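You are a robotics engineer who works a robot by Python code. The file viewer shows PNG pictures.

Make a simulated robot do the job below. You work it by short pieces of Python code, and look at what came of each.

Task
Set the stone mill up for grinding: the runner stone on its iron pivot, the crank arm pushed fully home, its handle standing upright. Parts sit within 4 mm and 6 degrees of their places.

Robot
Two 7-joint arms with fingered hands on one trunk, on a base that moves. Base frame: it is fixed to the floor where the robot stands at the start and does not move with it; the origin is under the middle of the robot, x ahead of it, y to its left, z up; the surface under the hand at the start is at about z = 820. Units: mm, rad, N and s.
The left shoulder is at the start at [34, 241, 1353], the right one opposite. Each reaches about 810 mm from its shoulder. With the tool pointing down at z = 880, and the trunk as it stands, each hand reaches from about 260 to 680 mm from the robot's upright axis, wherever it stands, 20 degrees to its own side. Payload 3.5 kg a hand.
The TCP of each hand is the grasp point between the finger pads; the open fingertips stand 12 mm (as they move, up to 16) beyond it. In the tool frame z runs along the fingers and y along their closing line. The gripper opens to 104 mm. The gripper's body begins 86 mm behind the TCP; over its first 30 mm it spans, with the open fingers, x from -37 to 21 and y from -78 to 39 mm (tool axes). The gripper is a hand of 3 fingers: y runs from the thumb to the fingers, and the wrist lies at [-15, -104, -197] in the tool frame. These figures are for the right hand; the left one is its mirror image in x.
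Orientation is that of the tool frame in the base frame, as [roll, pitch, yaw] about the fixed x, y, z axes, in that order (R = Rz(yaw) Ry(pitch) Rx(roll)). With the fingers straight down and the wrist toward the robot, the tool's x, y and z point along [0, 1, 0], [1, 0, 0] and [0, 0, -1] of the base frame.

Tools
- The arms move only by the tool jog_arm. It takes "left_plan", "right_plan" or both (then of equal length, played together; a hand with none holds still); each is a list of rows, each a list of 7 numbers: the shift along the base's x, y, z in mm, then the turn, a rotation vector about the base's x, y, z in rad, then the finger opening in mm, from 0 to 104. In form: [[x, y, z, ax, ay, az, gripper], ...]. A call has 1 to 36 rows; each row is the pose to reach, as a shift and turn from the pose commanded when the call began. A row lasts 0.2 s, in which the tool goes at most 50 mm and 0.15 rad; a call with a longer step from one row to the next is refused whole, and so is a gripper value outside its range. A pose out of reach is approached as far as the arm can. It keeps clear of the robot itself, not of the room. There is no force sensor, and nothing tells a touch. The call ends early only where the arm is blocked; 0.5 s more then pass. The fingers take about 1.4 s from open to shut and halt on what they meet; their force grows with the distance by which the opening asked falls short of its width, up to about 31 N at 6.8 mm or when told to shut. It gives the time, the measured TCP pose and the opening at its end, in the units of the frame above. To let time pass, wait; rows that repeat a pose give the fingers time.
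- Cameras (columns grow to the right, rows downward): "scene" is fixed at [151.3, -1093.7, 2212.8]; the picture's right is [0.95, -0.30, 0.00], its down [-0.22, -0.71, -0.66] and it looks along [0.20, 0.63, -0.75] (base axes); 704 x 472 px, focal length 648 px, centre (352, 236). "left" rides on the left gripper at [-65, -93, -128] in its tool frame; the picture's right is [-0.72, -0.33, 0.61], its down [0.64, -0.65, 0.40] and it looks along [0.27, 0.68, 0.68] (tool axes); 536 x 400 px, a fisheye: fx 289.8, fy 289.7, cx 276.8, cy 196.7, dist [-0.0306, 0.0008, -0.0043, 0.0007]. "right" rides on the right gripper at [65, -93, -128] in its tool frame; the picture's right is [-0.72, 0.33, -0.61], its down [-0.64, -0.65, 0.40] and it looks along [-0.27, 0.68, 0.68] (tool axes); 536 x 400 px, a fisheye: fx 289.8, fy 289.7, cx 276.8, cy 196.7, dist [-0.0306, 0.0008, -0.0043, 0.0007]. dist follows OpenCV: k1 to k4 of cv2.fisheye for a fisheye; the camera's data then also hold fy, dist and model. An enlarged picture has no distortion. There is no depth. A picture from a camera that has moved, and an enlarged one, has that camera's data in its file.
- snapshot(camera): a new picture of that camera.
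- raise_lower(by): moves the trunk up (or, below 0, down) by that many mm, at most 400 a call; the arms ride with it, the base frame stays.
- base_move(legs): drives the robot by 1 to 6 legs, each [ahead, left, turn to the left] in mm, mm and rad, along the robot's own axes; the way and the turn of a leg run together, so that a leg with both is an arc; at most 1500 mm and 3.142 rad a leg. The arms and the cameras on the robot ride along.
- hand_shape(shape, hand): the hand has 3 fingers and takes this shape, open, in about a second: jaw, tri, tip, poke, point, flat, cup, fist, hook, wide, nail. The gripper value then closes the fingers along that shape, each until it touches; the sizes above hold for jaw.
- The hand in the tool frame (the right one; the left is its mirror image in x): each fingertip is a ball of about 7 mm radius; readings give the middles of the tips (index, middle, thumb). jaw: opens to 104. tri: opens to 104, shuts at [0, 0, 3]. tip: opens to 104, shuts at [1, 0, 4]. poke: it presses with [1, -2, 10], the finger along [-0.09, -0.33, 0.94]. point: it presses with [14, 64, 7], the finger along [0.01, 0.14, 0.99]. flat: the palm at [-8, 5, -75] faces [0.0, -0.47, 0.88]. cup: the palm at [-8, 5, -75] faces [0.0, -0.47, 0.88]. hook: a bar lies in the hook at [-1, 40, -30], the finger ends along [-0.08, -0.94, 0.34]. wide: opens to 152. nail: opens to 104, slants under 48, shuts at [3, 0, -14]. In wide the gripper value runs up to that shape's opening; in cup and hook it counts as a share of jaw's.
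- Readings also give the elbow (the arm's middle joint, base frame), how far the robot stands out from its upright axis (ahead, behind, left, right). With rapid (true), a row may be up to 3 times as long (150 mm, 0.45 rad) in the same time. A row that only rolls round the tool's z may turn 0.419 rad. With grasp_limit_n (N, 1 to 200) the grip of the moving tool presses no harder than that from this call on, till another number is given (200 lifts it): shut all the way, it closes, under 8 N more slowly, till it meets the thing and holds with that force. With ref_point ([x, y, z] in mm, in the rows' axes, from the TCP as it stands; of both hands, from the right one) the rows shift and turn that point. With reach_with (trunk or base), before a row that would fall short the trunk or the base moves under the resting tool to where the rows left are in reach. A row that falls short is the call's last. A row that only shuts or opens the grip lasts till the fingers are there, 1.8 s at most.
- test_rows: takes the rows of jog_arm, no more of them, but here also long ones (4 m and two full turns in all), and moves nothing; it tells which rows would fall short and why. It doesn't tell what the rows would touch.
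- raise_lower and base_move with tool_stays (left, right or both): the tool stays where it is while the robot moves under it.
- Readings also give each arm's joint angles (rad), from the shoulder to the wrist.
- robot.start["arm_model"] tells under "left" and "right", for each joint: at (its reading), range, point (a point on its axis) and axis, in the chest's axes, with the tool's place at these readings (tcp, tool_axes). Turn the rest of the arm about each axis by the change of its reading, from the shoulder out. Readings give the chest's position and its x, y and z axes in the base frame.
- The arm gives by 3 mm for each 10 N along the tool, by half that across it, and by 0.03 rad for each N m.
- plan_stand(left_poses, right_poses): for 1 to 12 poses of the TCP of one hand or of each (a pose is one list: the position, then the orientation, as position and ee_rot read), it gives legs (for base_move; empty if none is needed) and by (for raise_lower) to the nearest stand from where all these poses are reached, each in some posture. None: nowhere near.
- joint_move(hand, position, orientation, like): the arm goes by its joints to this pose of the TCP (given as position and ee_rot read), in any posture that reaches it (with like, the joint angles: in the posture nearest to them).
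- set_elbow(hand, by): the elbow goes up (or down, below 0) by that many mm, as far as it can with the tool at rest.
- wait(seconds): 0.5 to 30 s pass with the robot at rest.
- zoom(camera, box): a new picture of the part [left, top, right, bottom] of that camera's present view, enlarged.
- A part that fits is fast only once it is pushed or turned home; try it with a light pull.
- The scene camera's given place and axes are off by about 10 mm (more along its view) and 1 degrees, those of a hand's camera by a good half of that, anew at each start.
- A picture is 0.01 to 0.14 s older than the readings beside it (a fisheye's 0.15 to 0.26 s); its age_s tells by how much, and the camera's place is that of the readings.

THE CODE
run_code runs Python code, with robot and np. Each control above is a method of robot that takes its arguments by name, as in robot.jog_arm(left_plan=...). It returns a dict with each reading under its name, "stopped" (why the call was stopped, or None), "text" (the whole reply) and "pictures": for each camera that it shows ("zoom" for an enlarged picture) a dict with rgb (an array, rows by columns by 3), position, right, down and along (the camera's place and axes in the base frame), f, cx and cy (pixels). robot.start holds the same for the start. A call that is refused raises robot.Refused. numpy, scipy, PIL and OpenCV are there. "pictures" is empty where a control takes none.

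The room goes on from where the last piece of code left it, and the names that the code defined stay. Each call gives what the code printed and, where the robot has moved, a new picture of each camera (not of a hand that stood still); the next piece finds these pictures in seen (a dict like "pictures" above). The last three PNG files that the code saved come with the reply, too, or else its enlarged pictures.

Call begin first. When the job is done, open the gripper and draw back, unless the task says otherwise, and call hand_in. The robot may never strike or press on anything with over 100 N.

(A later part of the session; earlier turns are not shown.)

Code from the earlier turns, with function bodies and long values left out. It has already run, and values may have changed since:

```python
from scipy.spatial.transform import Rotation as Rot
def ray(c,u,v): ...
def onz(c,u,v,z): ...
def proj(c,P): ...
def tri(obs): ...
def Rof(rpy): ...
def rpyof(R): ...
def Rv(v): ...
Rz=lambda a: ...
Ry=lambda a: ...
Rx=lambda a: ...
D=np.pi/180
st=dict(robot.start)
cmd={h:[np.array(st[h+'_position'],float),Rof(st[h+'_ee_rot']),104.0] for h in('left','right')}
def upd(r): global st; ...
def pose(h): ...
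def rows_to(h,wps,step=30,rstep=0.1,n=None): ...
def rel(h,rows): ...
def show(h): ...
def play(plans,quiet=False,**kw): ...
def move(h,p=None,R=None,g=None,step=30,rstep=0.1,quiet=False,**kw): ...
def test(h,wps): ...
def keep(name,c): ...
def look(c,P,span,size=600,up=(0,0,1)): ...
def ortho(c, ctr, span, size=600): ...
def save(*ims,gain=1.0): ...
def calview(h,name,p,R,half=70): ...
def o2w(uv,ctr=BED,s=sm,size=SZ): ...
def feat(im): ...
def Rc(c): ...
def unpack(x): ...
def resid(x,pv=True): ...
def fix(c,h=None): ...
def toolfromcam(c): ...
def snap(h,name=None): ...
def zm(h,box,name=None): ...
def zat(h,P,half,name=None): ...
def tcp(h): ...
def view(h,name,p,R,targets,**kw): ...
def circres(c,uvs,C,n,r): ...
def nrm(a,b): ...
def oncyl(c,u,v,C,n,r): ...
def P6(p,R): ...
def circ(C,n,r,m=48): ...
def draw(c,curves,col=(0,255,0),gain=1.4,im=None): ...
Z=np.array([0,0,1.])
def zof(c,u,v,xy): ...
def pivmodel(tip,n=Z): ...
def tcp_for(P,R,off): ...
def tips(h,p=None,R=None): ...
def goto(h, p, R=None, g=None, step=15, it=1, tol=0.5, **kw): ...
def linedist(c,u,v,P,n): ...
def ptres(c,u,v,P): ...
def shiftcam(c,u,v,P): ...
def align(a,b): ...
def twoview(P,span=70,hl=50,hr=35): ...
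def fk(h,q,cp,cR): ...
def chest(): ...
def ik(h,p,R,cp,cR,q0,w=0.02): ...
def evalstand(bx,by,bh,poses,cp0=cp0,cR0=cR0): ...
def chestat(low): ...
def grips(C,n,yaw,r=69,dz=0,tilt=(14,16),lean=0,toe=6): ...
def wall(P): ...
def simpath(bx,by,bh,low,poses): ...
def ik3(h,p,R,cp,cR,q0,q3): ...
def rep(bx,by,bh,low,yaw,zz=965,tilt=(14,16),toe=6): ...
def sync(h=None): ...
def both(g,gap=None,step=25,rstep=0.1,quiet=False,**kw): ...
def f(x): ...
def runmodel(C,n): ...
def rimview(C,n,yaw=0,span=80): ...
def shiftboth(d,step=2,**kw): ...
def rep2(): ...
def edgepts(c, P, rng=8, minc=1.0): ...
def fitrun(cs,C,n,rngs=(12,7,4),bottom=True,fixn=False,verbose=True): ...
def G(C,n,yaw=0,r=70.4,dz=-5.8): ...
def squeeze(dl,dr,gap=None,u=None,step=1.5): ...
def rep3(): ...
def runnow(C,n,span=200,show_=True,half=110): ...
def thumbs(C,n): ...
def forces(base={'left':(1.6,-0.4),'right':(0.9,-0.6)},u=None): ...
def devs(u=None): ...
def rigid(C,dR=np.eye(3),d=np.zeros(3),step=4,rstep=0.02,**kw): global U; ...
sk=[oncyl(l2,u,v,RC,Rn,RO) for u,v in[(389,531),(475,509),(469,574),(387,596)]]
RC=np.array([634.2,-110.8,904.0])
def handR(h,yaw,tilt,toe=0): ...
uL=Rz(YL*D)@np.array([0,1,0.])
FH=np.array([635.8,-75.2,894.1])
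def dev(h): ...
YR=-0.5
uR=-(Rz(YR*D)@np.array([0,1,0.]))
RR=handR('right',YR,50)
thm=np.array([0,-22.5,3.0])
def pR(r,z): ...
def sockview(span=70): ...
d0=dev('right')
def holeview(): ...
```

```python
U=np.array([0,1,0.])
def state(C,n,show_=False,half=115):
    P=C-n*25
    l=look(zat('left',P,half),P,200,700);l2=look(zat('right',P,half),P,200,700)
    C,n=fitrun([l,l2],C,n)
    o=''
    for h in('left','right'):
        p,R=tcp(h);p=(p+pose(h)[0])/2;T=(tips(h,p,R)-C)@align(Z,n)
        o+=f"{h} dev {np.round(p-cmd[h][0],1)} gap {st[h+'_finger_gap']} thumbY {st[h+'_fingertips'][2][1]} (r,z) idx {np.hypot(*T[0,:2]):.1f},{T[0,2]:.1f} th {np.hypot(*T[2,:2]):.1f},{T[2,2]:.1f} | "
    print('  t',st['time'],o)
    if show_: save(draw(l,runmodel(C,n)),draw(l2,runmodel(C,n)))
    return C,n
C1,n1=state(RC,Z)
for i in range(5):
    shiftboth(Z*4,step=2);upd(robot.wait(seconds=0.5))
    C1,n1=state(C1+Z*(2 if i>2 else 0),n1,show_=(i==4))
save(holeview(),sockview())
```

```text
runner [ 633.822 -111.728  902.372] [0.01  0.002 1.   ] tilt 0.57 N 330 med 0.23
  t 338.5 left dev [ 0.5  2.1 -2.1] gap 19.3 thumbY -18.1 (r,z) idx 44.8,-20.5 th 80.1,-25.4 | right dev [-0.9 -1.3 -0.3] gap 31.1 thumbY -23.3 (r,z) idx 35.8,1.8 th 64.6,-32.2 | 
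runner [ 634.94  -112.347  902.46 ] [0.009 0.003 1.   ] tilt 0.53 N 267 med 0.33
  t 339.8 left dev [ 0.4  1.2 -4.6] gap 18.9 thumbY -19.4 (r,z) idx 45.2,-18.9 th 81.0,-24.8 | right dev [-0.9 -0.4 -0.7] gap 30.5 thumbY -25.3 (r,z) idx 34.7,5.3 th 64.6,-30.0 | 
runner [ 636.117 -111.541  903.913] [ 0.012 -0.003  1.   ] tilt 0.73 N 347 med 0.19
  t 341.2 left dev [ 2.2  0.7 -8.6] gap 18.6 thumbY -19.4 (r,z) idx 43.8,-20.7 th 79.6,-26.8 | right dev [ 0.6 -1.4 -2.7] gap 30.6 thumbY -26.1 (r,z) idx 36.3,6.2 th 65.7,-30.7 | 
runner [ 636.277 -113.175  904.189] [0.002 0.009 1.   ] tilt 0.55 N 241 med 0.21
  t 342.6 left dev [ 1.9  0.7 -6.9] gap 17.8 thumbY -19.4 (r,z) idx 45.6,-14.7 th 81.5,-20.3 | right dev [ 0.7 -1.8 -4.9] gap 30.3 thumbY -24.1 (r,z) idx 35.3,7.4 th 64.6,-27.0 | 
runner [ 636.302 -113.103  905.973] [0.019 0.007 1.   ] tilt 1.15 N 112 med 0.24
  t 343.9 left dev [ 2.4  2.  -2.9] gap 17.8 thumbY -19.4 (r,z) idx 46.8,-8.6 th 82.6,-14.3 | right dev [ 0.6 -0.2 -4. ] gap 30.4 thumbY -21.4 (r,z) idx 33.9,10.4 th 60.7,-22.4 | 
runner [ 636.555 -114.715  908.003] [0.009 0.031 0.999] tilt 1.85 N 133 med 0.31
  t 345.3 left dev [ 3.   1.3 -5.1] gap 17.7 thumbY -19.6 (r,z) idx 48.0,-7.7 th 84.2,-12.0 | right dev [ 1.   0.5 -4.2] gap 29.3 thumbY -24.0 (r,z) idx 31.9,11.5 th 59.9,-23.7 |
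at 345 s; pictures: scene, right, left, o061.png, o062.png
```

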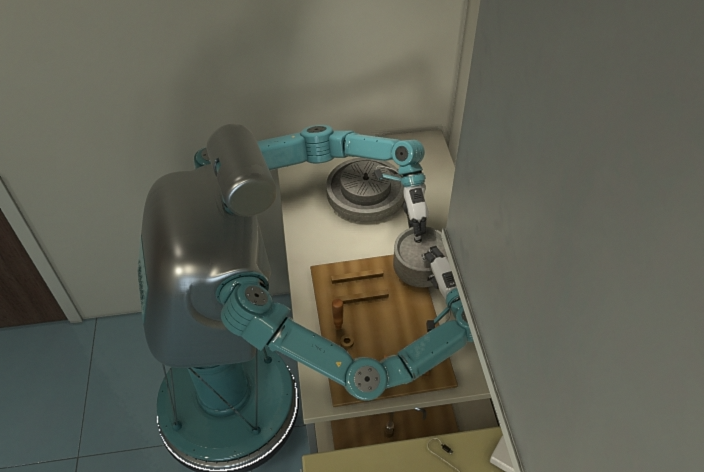

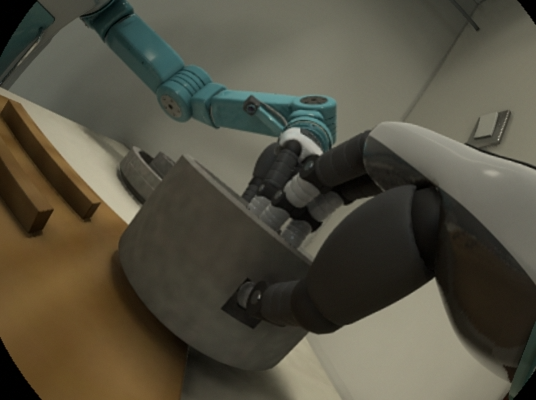

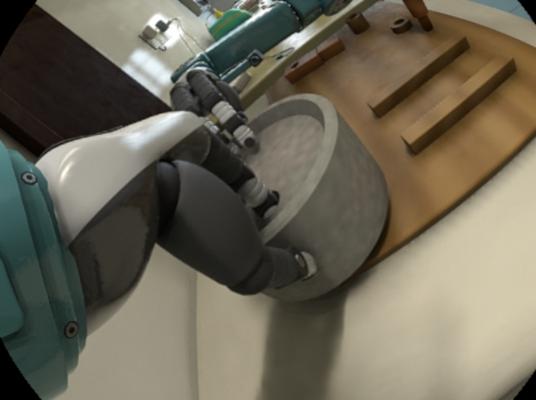

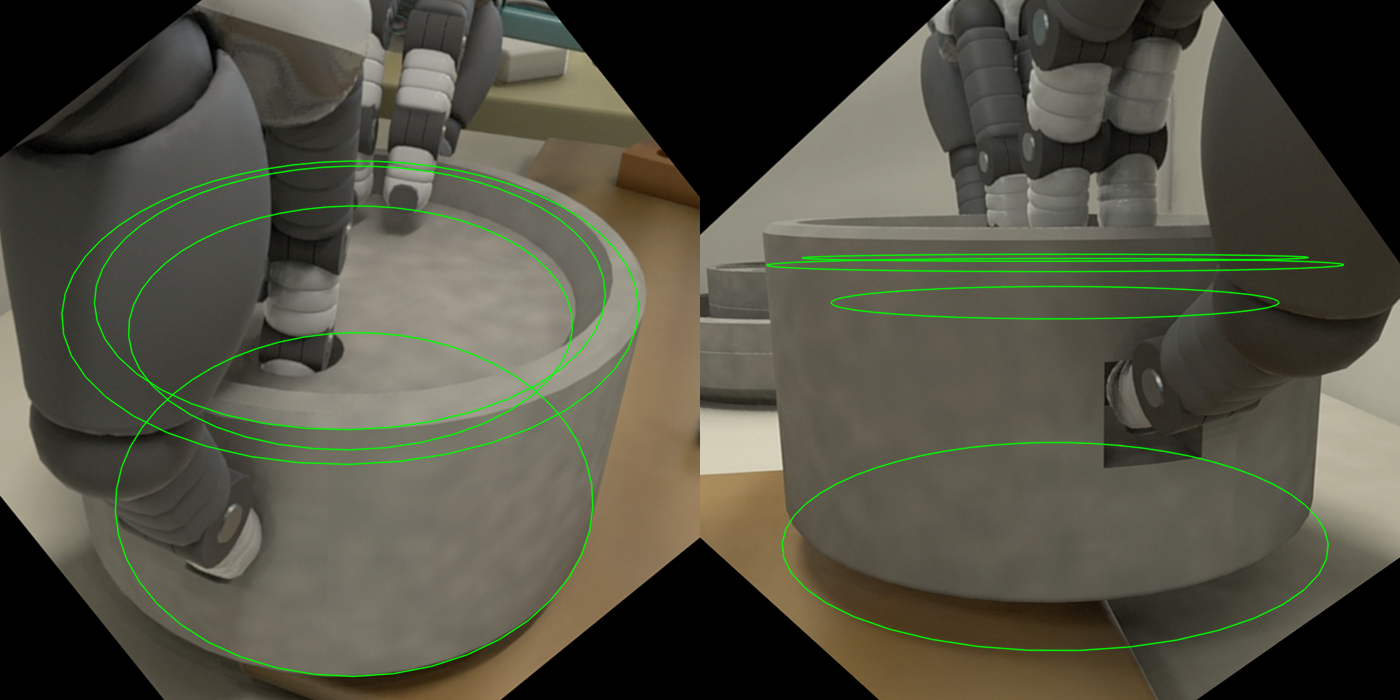

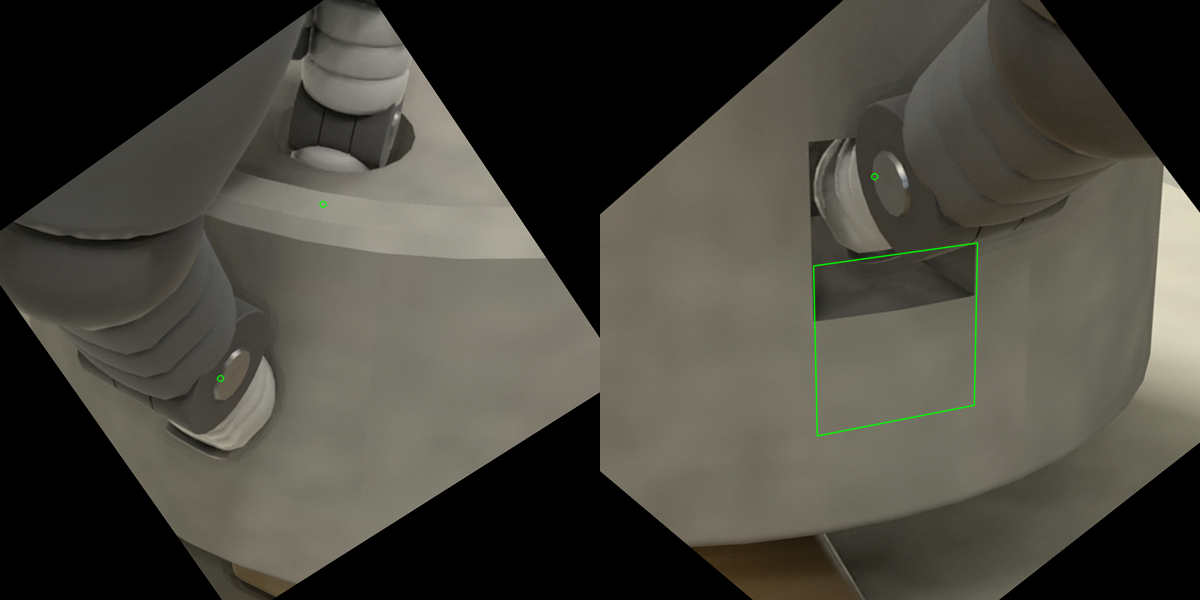

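```python
C1,n1=state(np.array([636,-111.,918]),Z);C1,n1=state(C1,n1)
upd(robot.wait(seconds=4));C1,n1=state(C1,n1,True)
print(st['left_fingertips'],st['right_fingertips'])
```

```text
runner [ 636.86  -108.348  918.107] [-0.003  0.002  1.   ] tilt 0.19 N 298 med 0.24
  t 345.3 left dev [ 3.   1.3 -5.1] gap 17.7 thumbY -19.6 (r,z) idx 41.4,-19.2 th 77.4,-24.6 | right dev [ 1.   0.5 -4.2] gap 29.3 thumbY -24.0 (r,z) idx 37.7,2.4 th 66.9,-32.1 | 
runner [ 637.171 -108.341  918.009] [ 0.005 -0.     1.   ] tilt 0.31 N 308 med 0.29
  t 345.3 left dev [ 3.   1.3 -5.1] gap 17.7 thumbY -19.6 (r,z) idx 41.4,-19.2 th 77.4,-24.6 | right dev [ 1.   0.5 -4.2] gap 29.3 thumbY -24.0 (r,z) idx 37.8,2.5 th 67.0,-31.9 | 
runner [ 636.318 -109.155  918.21 ] [-0.012 -0.016  1.   ] tilt 1.16 N 344 med 0.19
  t 349.3 left dev [ 3.   1.3 -5. ] gap 17.7 thumbY -19.6 (r,z) idx 41.9,-20.0 th 77.8,-26.0 | right dev [ 1.   0.4 -4.4] gap 30.0 thumbY -22.9 (r,z) idx 36.8,2.9 th 65.7,-30.6 | 
[[0.3, 16.8, 3.6], [7.6, -3.6, -58.0], [0.3, -19.6, 3.1]] [[8.8, 21.9, 3.8], [-9.5, 22.4, 2.9], [0.2, -22.9, 3.0]]
at 349 s; pictures: scene, o063.png
```

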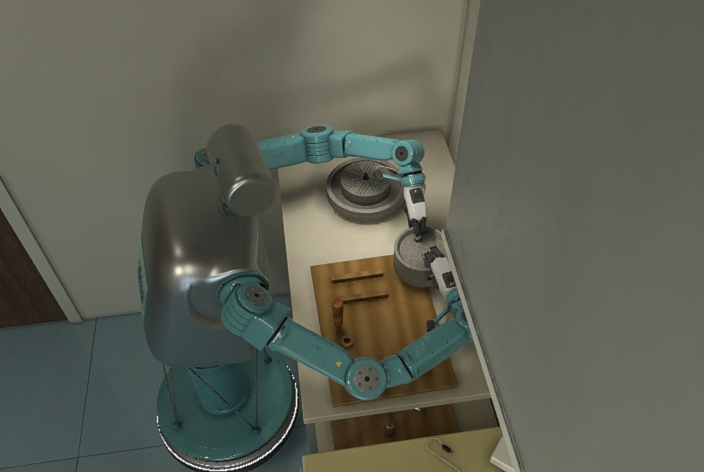

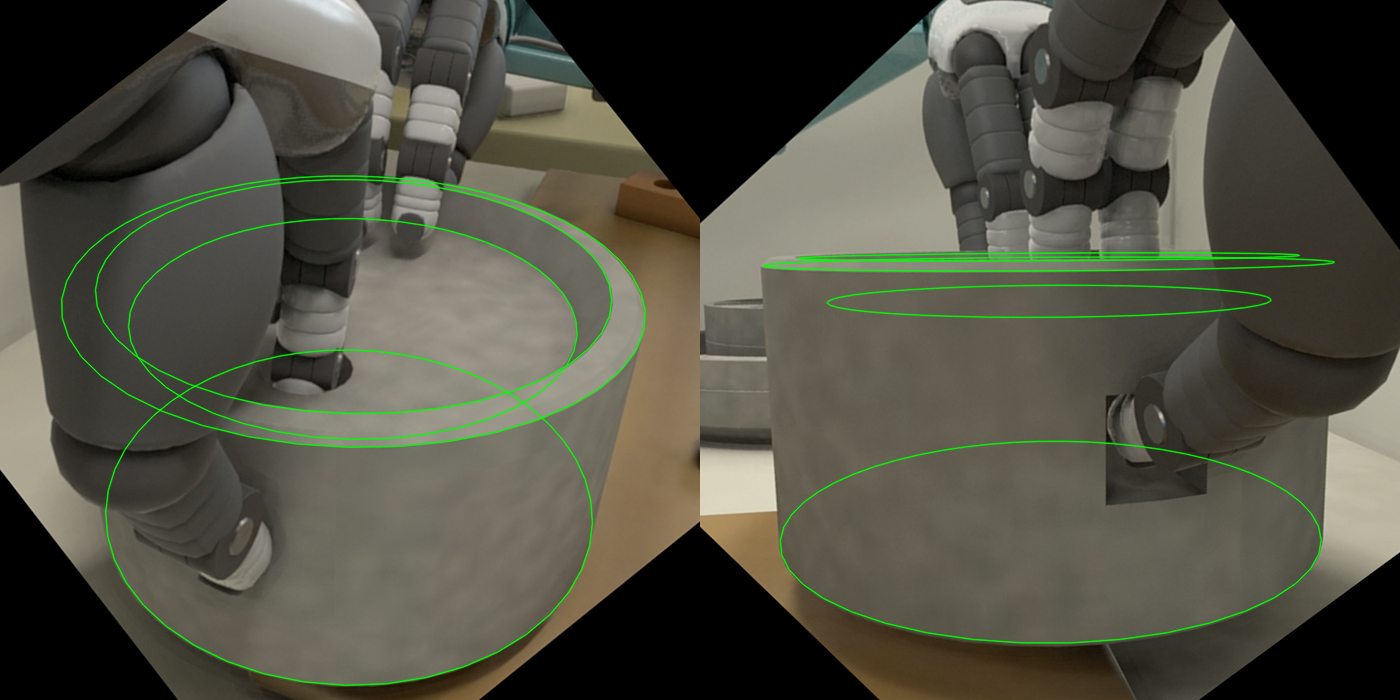

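```python
GR={h:(cmd[h][0]-C1,cmd[h][1].copy()) for h in cmd}   # grip relative to stone at yaw 0
def held(C,yaw): return {h:(np.array(C,float)+Rz(yaw*D)@GR[h][0],Rz(yaw*D)@GR[h][1]) for h in GR}
def simseq(seq):
    q={h:np.array(st[h+'_joint angles']) for h in('left','right')}
    for (bh,low,C,yaw) in seq:
        cp0,cR0=chestat(low);cp_=np.array([28,0,0])+Rz(bh*D)@cp0;cR=Rz(bh*D)@cR0;g=held(C,yaw);o=f'{bh} {low} {C} {yaw}: '
        for h in q:
            q[h],e,pts=ik(h,*g[h],cp_,cR,q[h]);o+=f"{h[0]} e{e:.0f} q{np.round(q[h],2)} elb{np.round(pts[3])} "
            if h=='left': o+=f"wall {wall(pts[3]):.0f},{wall(pts[5]):.0f} | "
        print(o)
for bh,low,yaw in[(0,200,8),(10,200,15),(15,200,20),(15,150,18),(20,200,25)]:
    simseq([(0,320,[625,-100,960],0),(0,low,[610,-90,1000],0),(bh,low,[600,80,1000],bh),(bh,low,[582,212,1000],yaw),(bh,low,[582,212,963],yaw)]);print()
rigid(C1,d=np.array([0,24,0.]),step=8);rigid(C1,d=np.array([0,-12,5.]),step=8);upd(robot.wait(seconds=0.6))
C1,n1=state(C1+[0,12,5],n1,True)
```

```text
0 320 [625, -100, 960] 0: l e0 q[ 1.85  0.22 -1.15  1.15  1.89 -1.3  -0.7 ] elb[ 457.  280. 1029.] wall 221,371 | r e0 q[ 1.39  0.75 -0.78  1.29  2.51 -1.27 -1.25] elb[ 372. -432.  933.] 
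0 200 [610, -90, 1000] 0: l e0 q[ 1.59  0.19 -1.2   0.99  1.88 -1.23 -0.91] elb[ 409.  270. 1117.] wall 239,364 | r e0 q[ 1.21  0.6  -0.84  0.98  2.49 -1.37 -1.49] elb[ 344. -393. 1036.] 
0 200 [600, 80, 1000] 0: l e0 q[ 1.52  0.6  -1.12  1.2   1.99 -1.39 -1.06] elb[ 370.  388. 1107.] wall 129,198 | r e0 q[ 1.21  0.37 -0.95  1.16  2.37 -0.99 -1.38] elb[ 368. -327. 1019.] 
0 200 [582, 212, 1000] 8: l e0 q[ 1.45  0.93 -1.06  1.32  2.07 -1.43 -1.12] elb[ 306.  467. 1108.] wall 63,75 | r e0 q[ 1.35 -0.05 -1.02  0.69  2.39 -1.08 -1.52] elb[ 392. -200. 1051.] 
0 200 [582, 212, 963] 8: l e0 q[ 1.38  0.93 -1.07  1.31  2.06 -1.37 -1.18] elb[ 303.  466. 1094.] wall 64,75 | r e0 q[ 1.32 -0.11 -1.01  0.55  2.4  -1.14 -1.64] elb[ 386. -184. 1043.] 

0 320 [625, -100, 960] 0: l e0 q[ 1.85  0.22 -1.15  1.15  1.89 -1.3  -0.7 ] elb[ 457.  280. 1029.] wall 221,371 | r e0 q[ 1.39  0.75 -0.78  1.29  2.51 -1.27 -1.25] elb[ 372. -432.  933.] 
0 200 [610, -90, 1000] 0: l e0 q[ 1.59  0.19 -1.2   0.99  1.88 -1.23 -0.91] elb[ 409.  270. 1117.] wall 239,364 | r e0 q[ 1.21  0.6  -0.84  0.98  2.49 -1.37 -1.49] elb[ 344. -393. 1036.] 
10 200 [600, 80, 1000] 10: l e0 q[ 1.56  0.38 -1.17  1.14  1.92 -1.28 -0.94] elb[ 334.  386. 1110.] wall 137,203 | r e0 q[ 1.19  0.53 -0.88  1.12  2.45 -1.19 -1.44] elb[ 410. -313. 1026.] 
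10 200 [582, 212, 1000] 15: l e0 q[ 1.51  0.67 -1.11  1.22  1.99 -1.37 -1.03] elb[ 282.  459. 1107.] wall 75,81 | r e0 q[ 1.31  0.18 -0.97  0.82  2.4  -1.16 -1.49] elb[ 431. -203. 1041.] 
10 200 [582, 212, 963] 15: l e0 q[ 1.45  0.67 -1.12  1.22  1.97 -1.32 -1.09] elb[ 278.  459. 1091.] wall 76,81 | r e0 q[ 1.27  0.13 -0.96  0.72  2.4  -1.2  -1.59] elb[ 426. -191. 1030.] 

0 320 [625, -100, 960] 0: l e0 q[ 1.85  0.22 -1.15  1.15  1.89 -1.3  -0.7 ] elb[ 457.  280. 1029.] wall 221,371 | r e0 q[ 1.39  0.75 -0.78  1.29  2.51 -1.27 -1.25] elb[ 372. -432.  933.] 
0 200 [610, -90, 1000] 0: l e0 q[ 1.59  0.19 -1.2   0.99  1.88 -1.23 -0.91] elb[ 409.  270. 1117.] wall 239,364 | r e0 q[ 1.21  0.6  -0.84  0.98  2.49 -1.37 -1.49] elb[ 344. -393. 1036.] 
15 200 [600, 80, 1000] 15: l e0 q[ 1.57  0.27 -1.2   1.1   1.89 -1.23 -0.88] elb[ 316.  382. 1113.] wall 145,208 | r e0 q[ 1.18  0.61 -0.85  1.09  2.49 -1.29 -1.46] elb[ 431. -302. 1030.] 
15 200 [582, 212, 1000] 20: l e0 q[ 1.53  0.56 -1.14  1.2   1.95 -1.31 -0.97] elb[ 265.  456. 1108.] wall 81,88 | r e0 q[ 1.31  0.26 -0.94  0.8   2.43 -1.26 -1.51] elb[ 451. -191. 1044.] 
15 200 [582, 212, 963] 20: l e0 q[ 1.47  0.56 -1.15  1.19  1.93 -1.26 -1.02] elb[ 262.  455. 1091.] wall 82,88 | r e0 q[ 1.28  0.21 -0.94  0.69  2.43 -1.3  -1.61] elb[ 446. -179. 1034.] 

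0 320 [625, -100, 960] 0: l e0 q[ 1.85  0.22 -1.15  1.15  1.89 -1.3  -0.7 ] elb[ 457.  280. 1029.] wall 221,371 | r e0 q[ 1.39  0.75 -0.78  1.29  2.51 -1.27 -1.25] elb[ 372. -432.  933.] 
0 150 [610, -90, 1000] 0: l e0 q[ 1.48  0.12 -1.21  0.83  1.88 -1.2  -1.06] elb[ 392.  251. 1149.] wall 261,364 | r e0 q[ 1.18  0.47 -0.86  0.68  2.47 -1.49 -1.66] elb[ 345. -358. 1082.] 
15 150 [600, 80, 1000] 15: l e0 q[ 1.46  0.21 -1.21  0.96  1.88 -1.2  -1.02] elb[ 304.  362. 1143.] wall 167,208 | r e0 q[ 1.13  0.5  -0.86  0.83  2.47 -1.39 -1.62] elb[ 420. -274. 1072.] 
15 150 [582, 212, 1000] 18: l e0 q[ 1.43  0.48 -1.15  1.01  1.95 -1.31 -1.15] elb[ 263.  432. 1141.] wall 105,85 | r e0 q[ 1.26  0.15 -0.92  0.52  2.42 -1.34 -1.68] elb[ 430. -164. 1090.] 
15 150 [582, 212, 963] 18: l e0 q[ 1.37  0.46 -1.16  0.98  1.94 -1.27 -1.21] elb[ 262.  427. 1124.] wall 110,85 | r e3 q[ 1.29  0.02 -0.92  0.2   2.42 -1.45 -1.85] elb[ 424. -126. 1100.] 

0 320 [625, -100, 960] 0: l e0 q[ 1.85  0.22 -1.15  1.15  1.89 -1.3  -0.7 ] elb[ 457.  280. 1029.] wall 221,371 | r e0 q[ 1.39  0.75 -0.78  1.29  2.51 -1.27 -1.25] elb[ 372. -432.  933.] 
0 200 [610, -90, 1000] 0: l e0 q[ 1.59  0.19 -1.2   0.99  1.88 -1.23 -0.91] elb[ 409.  270. 1117.] wall 239,364 | r e0 q[ 1.21  0.6  -0.84  0.98  2.49 -1.37 -1.49] elb[ 344. -393. 1036.] 
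20 200 [600, 80, 1000] 20: l e0 q[ 1.59  0.16 -1.23  1.06  1.85 -1.18 -0.82] elb[ 297.  376. 1116.] wall 154,215 | r e0 q[ 1.16  0.69 -0.82  1.06  2.52 -1.39 -1.49] elb[ 450. -290. 1035.] 
20 200 [582, 212, 1000] 25: l e0 q[ 1.55  0.45 -1.17  1.17  1.91 -1.25 -0.9 ] elb[ 248.  451. 1110.] wall 89,95 | r e0 q[ 1.32  0.34 -0.94  0.77  2.47 -1.35 -1.54] elb[ 471. -178. 1049.] 
20 200 [582, 212, 963] 25: l e0 q[ 1.49  0.45 -1.18  1.17  1.89 -1.21 -0.95] elb[ 245.  450. 1092.] wall 90,95 | r e0 q[ 1.29  0.29 -0.95  0.65  2.47 -1.4  -1.64] elb[ 466. -165. 1039.] 

runner [636.072 -98.076 923.439] [-0.011 -0.017  1.   ] tilt 1.15 N 337 med 0.22
  t 351.8 left dev [ 2.   2.1 -3.7] gap 17.8 thumbY -19.6 (r,z) idx 43.6,-18.9 th 79.5,-25.0 | right dev [ 2.4 -0.7 -3.6] gap 29.3 thumbY -22.9 (r,z) idx 36.7,3.4 th 65.9,-30.1 |
at 352 s; pictures: scene, right, left, o064.png
```

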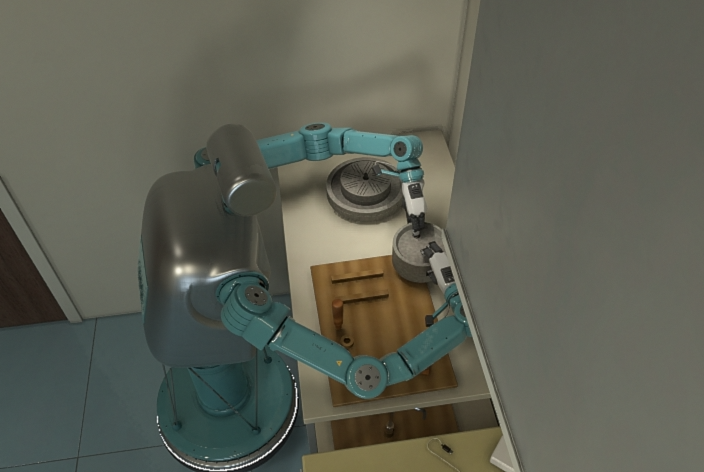

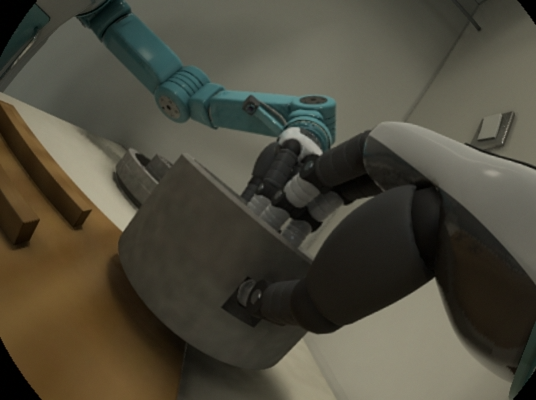

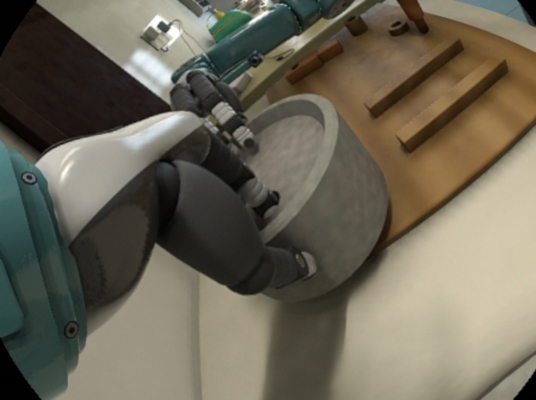

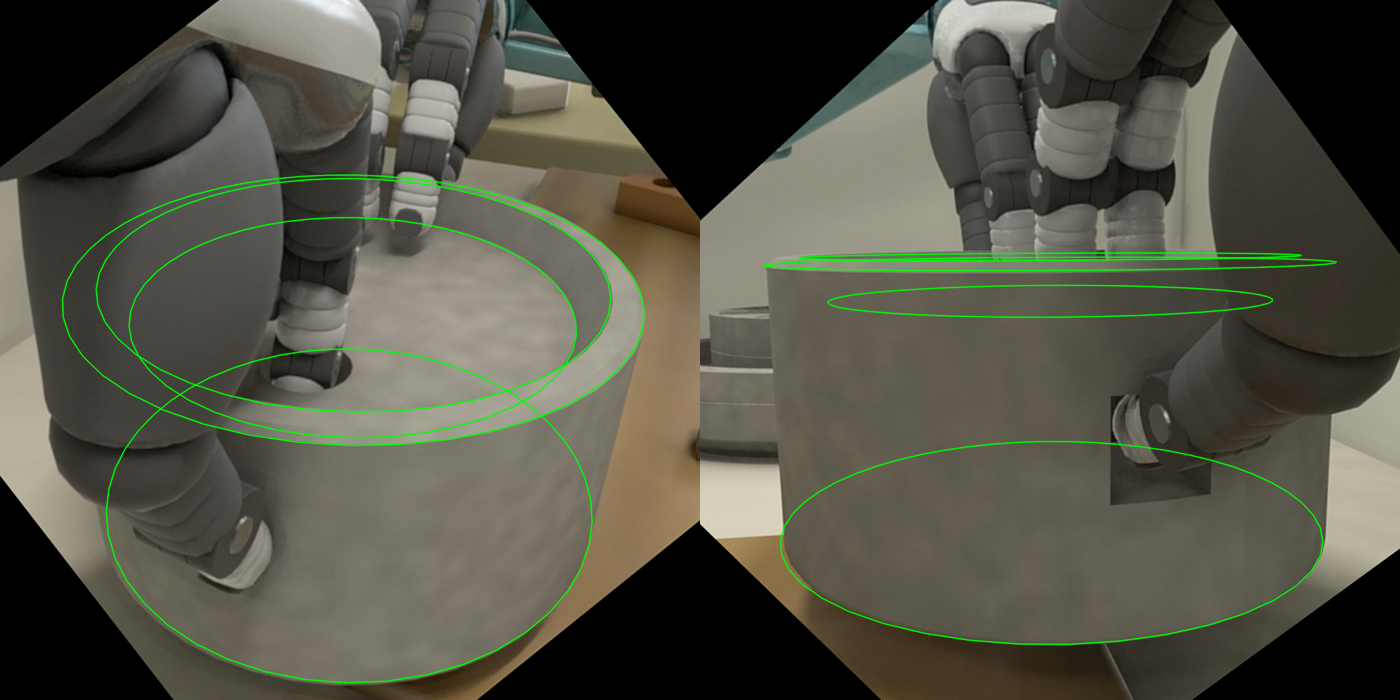

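```python
def gripcheck():
    # stone pose in the left camera's frame shows slip
    print('   elbows',st['left_elbow'],st['right_elbow'],'wall',round(wall(st['left_elbow'])),'q',st['left_joint angles'],st['right_joint angles'])
r=upd(robot.set_elbow(hand='left',by=-30));print(r['stopped']);gripcheck()
C1,n1=state(C1,n1)
d=np.array([0,0,15.]);rigid(C1,d=d,step=5);C1=C1+d
d=np.array([-24,0,5.]);rigid(C1,d=d,step=6);C1=C1+d
upd(robot.wait(seconds=0.5));C1,n1=state(C1,n1);gripcheck()
before={h:tcp(h) for h in cmd}
r=upd(robot.raise_lower(by=20));print(r['stopped'],st['chest position'])
after={h:tcp(h) for h in cmd}
for h in cmd: print(h,after[h][0]-before[h][0],Rot.from_matrix(after[h][1]@before[h][1].T).as_rotvec()/D)
d=np.mean([after[h][0]-before[h][0] for h in cmd],0)
for h in cmd: cmd[h][0]=cmd[h][0]+d
C1,n1=state(C1+d,n1,True);gripcheck()
```

```text
None
   elbows [455.0, 267.1, 985.1] [379.7, -421.0, 917.8] wall 234 q [1.693, 0.166, -0.967, 1.124, 1.682, -1.381, -0.737] [1.335, 0.702, -0.777, 1.197, 2.492, -1.309, -1.347]
runner [635.439 -98.484 923.844] [-0.008 -0.015  1.   ] tilt 0.95 N 322 med 0.2
  t 352.8 left dev [ 1.8  1.5 -1.9] gap 17.8 thumbY -19.6 (r,z) idx 43.4,-17.4 th 79.3,-23.5 | right dev [ 2.4 -0.7 -3.7] gap 31.2 thumbY -22.4 (r,z) idx 36.2,2.9 th 64.9,-30.4 | 
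runner [611.892 -99.967 944.016] [-0.012 -0.015  1.   ] tilt 1.08 N 312 med 0.2
  t 355.9 left dev [ 2.3  0.7 -2.8] gap 17.8 thumbY -19.6 (r,z) idx 44.2,-18.5 th 80.0,-24.6 | right dev [ 1.2 -0.7 -5.3] gap 32.0 thumbY -22.5 (r,z) idx 35.1,1.1 th 64.3,-31.7 | 
   elbows [453.4, 278.8, 987.0] [360.9, -436.5, 915.2] wall 223 q [1.696, 0.204, -0.951, 1.26, 1.679, -1.393, -0.625] [1.297, 0.775, -0.74, 1.363, 2.499, -1.246, -1.272]
the arm was blocked; the commanded pose is now the measured one [134.4, 0.4, 1048.9]
left [-1.119  0.699 18.54 ] [ 0.167 -0.072  0.07 ]
right [ 1.119 -1.407 11.982] [ 0.264 -1.245 -0.554]
runner [ 610.588 -101.531  959.051] [-0.034 -0.036  0.999] tilt 2.87 N 256 med 0.27
  t 358.0 left dev [1.2 1.4 1.1] gap 17.2 thumbY -19.8 (r,z) idx 45.5,-16.1 th 81.7,-22.5 | right dev [ 1.6 -1.4 -9.9] gap 30.1 thumbY -23.1 (r,z) idx 34.5,-2.5 th 64.3,-35.7 | 
   elbows [449.9, 254.0, 985.8] [359.3, -406.4, 900.2] wall 248 q [1.599, 0.117, -0.761, 1.225, 1.513, -1.525, -0.641] [1.155, 0.616, -0.426, 1.325, 2.236, -1.388, -1.175]
at 359 s; pictures: scene, right, left, o065.png
```

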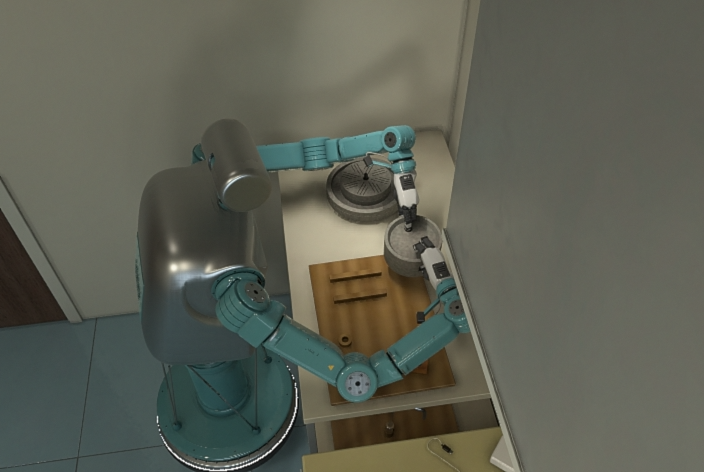

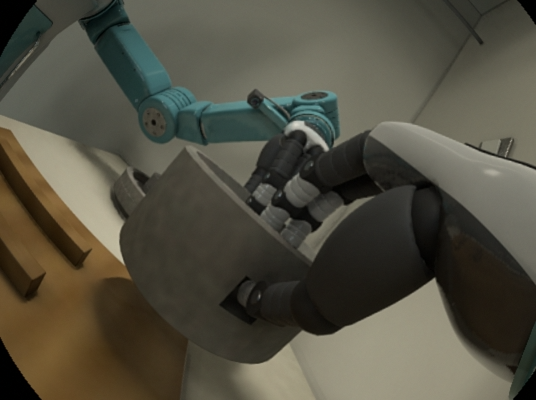

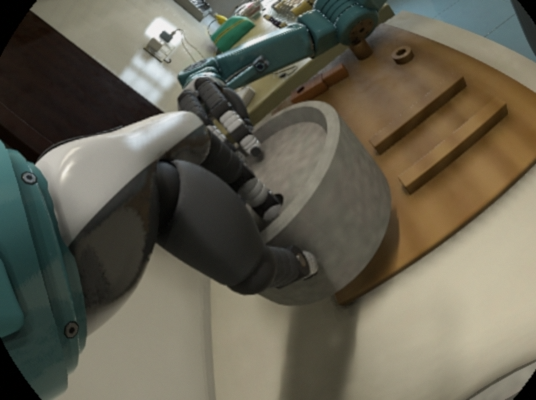

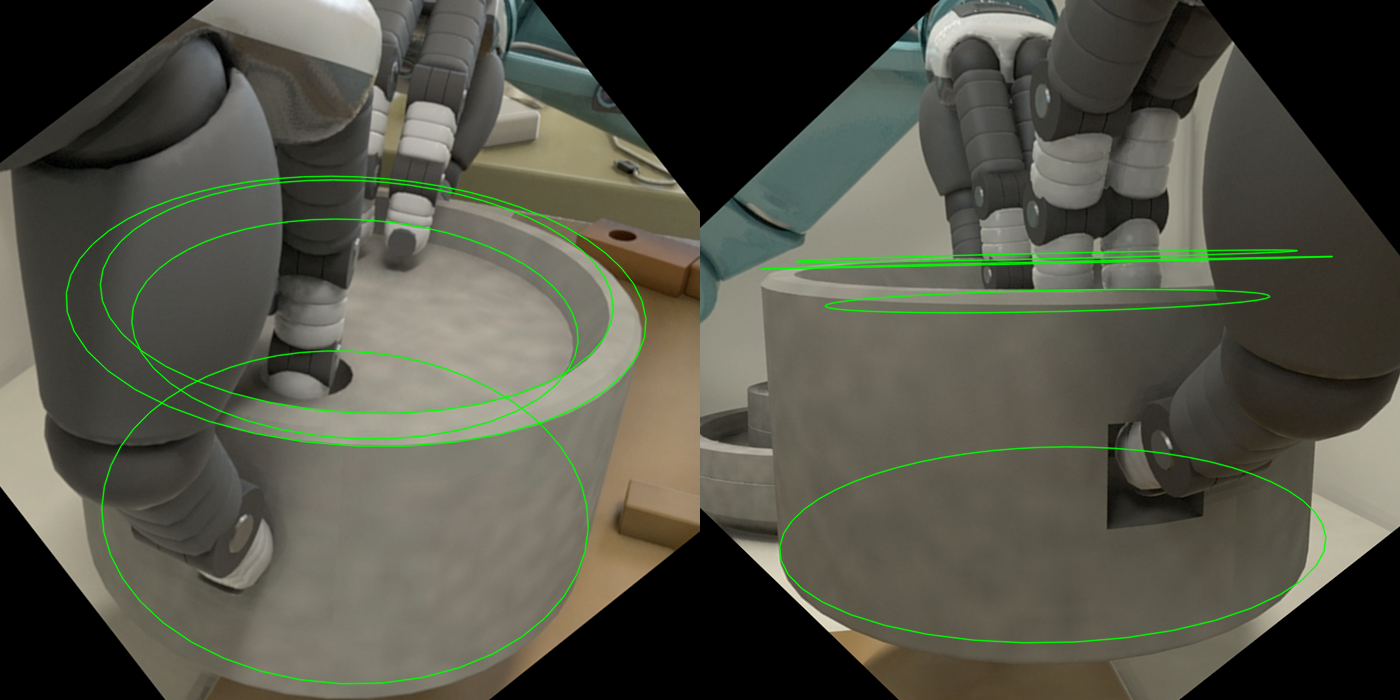

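```python
print(r['text'])
a=zm('scene',[280,270,440,430]);b=zm('left',[290,0,470,120])
save(a,b,gain=1.3)
save(zm('scene',[150,230,480,472]),gain=1.3)
```

```text
time: 358.0
left_position: [612.7, -37.7, 946.1]
left_ee_rot: [2.978, -0.001, -0.035]
left_finger_gap: 17.2
left_shape: tip
left_fingertips: [[-0.5, 16.9, 4.3], [7.6, -3.6, -58.0], [-0.9, -19.8, 3.4]]
left_joint angles: [1.599, 0.117, -0.761, 1.225, 1.513, -1.525, -0.641]
left_elbow: [449.9, 254.0, 985.8]
right_position: [612.5, -153.1, 942.2]
right_ee_rot: [2.265, 0.022, 3.127]
right_finger_gap: 30.1
right_shape: tri
right_fingertips: [[8.8, 21.9, 3.8], [-9.5, 22.4, 2.9], [-0.1, -23.1, 3.0]]
right_joint angles: [1.155, 0.616, -0.426, 1.325, 2.236, -1.388, -1.175]
right_elbow: [359.3, -406.4, 900.2]
trunk travel left (down, up): [-143.0, 611.0]
robot x, y, heading: [24.1, 0.3, -0.001]
stands out: [655.0, 240.0, 331.0, 478.0]
chest position: [134.4, 0.4, 1048.9]
chest axes: [[0.9576, -0.0002, -0.2882], [0.0002, 1.0, -0.0001], [0.2882, 0.0001, 0.9576]]
stopped: the arm was blocked; the commanded pose is now the measured one
at 359 s; pictures: o066.png, o067.png
```

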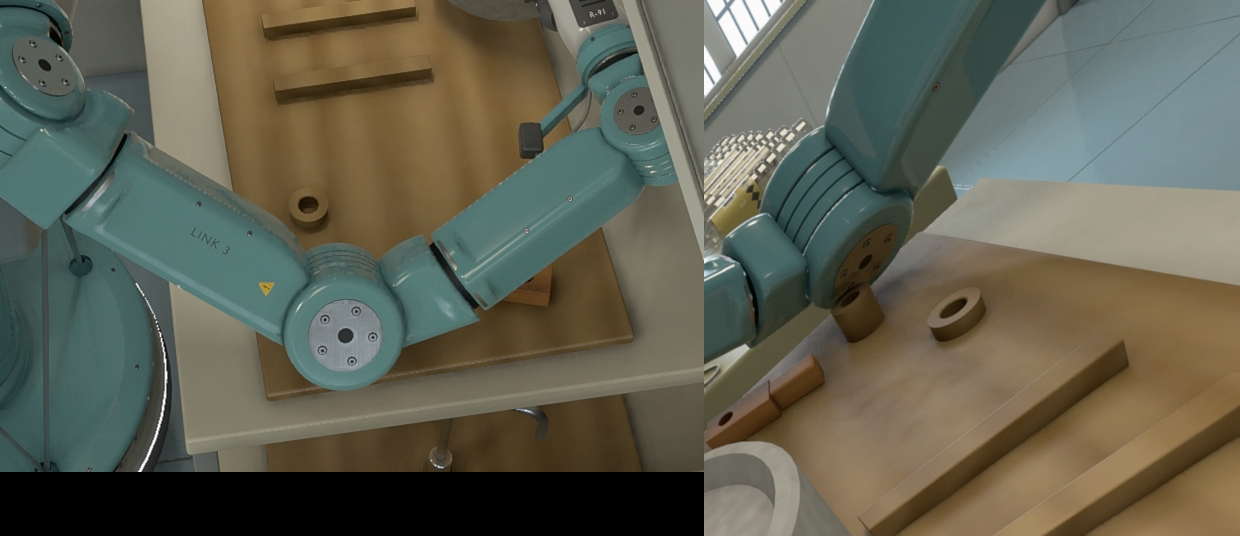

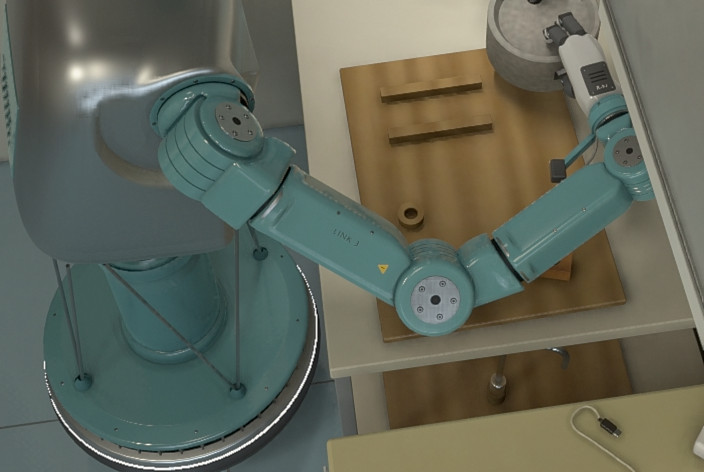

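```python
sync()
r=upd(robot.set_elbow(hand='right',by=55));print(r['stopped']);gripcheck()
upd(robot.wait(seconds=0.5))
print(GR['left'][0],GR['right'][0])
for h in cmd: print(h,tcp(h)[0],st[h+'_position'],cmd[h][0])
C1,n1=state(np.array([611,-102,954.]),nrm(-0.02,-0.08),False)
C1,n1=state(C1,n1,True)
```

```text
None
   elbows [449.9, 254.0, 985.8] [356.4, -443.6, 945.1] wall 248 q [1.599, 0.117, -0.763, 1.223, 1.513, -1.525, -0.642] [1.342, 0.806, -0.88, 1.325, 2.602, -1.215, -1.379]
[ -0.317  58.015 -13.425] [ -1.394 -53.183  -7.813]
left [613.587 -38.51  946.187] [612.9, -37.3, 944.0] [613.163 -38.125 946.171]
right [ 612.382 -151.305  939.423] [612.1, -152.4, 941.2] [ 612.498 -152.103  940.799]
runner [ 610.958 -100.496  956.288] [-0.027 -0.086  0.996] tilt 5.2 N 371 med 0.3
  t 360.8 left dev [ 0.1  0.2 -1.1] gap 17.2 thumbY -19.8 (r,z) idx 44.0,-16.6 th 79.8,-24.8 | right dev [-0.3  0.3 -0.5] gap 30.9 thumbY -22.4 (r,z) idx 35.2,1.5 th 66.3,-29.4 | 
runner [ 610.995 -100.271  956.368] [-0.028 -0.088  0.996] tilt 5.32 N 377 med 0.34
  t 360.8 left dev [ 0.1  0.2 -1.1] gap 17.2 thumbY -19.8 (r,z) idx 43.7,-16.7 th 79.5,-25.0 | right dev [-0.3  0.3 -0.5] gap 30.9 thumbY -22.4 (r,z) idx 35.5,1.5 th 66.6,-29.3 |
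at 361 s; pictures: scene, o068.png
```

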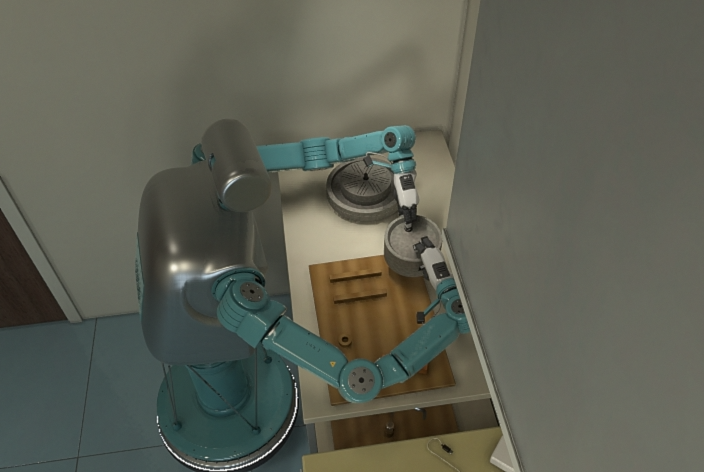

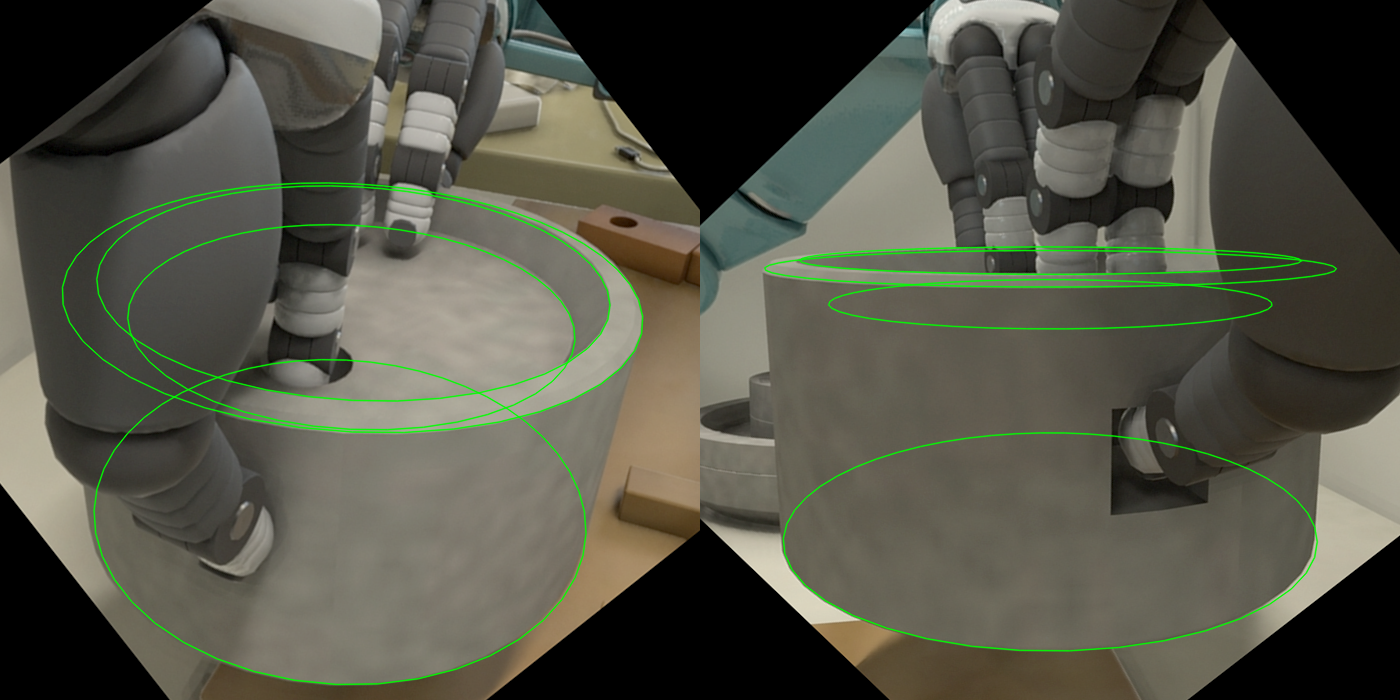

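```python
both({'left':(cmd['left'][0]-Z*5,cmd['left'][1]),'right':(cmd['right'][0]+Z*5,cmd['right'][1])},None,step=1.7,quiet=True)
upd(robot.wait(seconds=0.6))
C1,n1=state(C1,nrm(-0.02,-0.01),False);C1,n1=state(C1,n1,True);gripcheck()
a=zm('scene',[220,280,340,400]);b=zm('scene',[220,370,340,472])
save(a,b,gain=1.6)
save(zm('left',[400,0,536,130]),zm('scene',[0,280,290,472]),gain=1.5)
```

```text
runner [609.256 -97.103 956.167] [-0.03  -0.022  0.999] tilt 2.11 N 301 med 0.12
  t 362.4 left dev [-0.   1.  -0.7] gap 17.2 thumbY -19.8 (r,z) idx 43.4,-18.6 th 78.5,-24.2 | right dev [-0.5 -1.3 -2.4] gap 29.9 thumbY -24.0 (r,z) idx 39.8,2.6 th 70.1,-31.6 | 
runner [609.279 -97.012 956.184] [-0.029 -0.023  0.999] tilt 2.1 N 301 med 0.13
  t 362.4 left dev [-0.   1.  -0.7] gap 17.2 thumbY -19.8 (r,z) idx 43.3,-18.7 th 78.4,-24.3 | right dev [-0.5 -1.3 -2.4] gap 29.9 thumbY -24.0 (r,z) idx 39.8,2.6 th 70.2,-31.6 | 
   elbows [446.3, 258.6, 980.2] [352.7, -439.1, 943.1] wall 244 q [1.583, 0.124, -0.761, 1.236, 1.511, -1.517, -0.646] [1.319, 0.794, -0.824, 1.333, 2.564, -1.227, -1.346]
at 362 s; pictures: scene, right, left, o069.png, o070.png, o071.png
```

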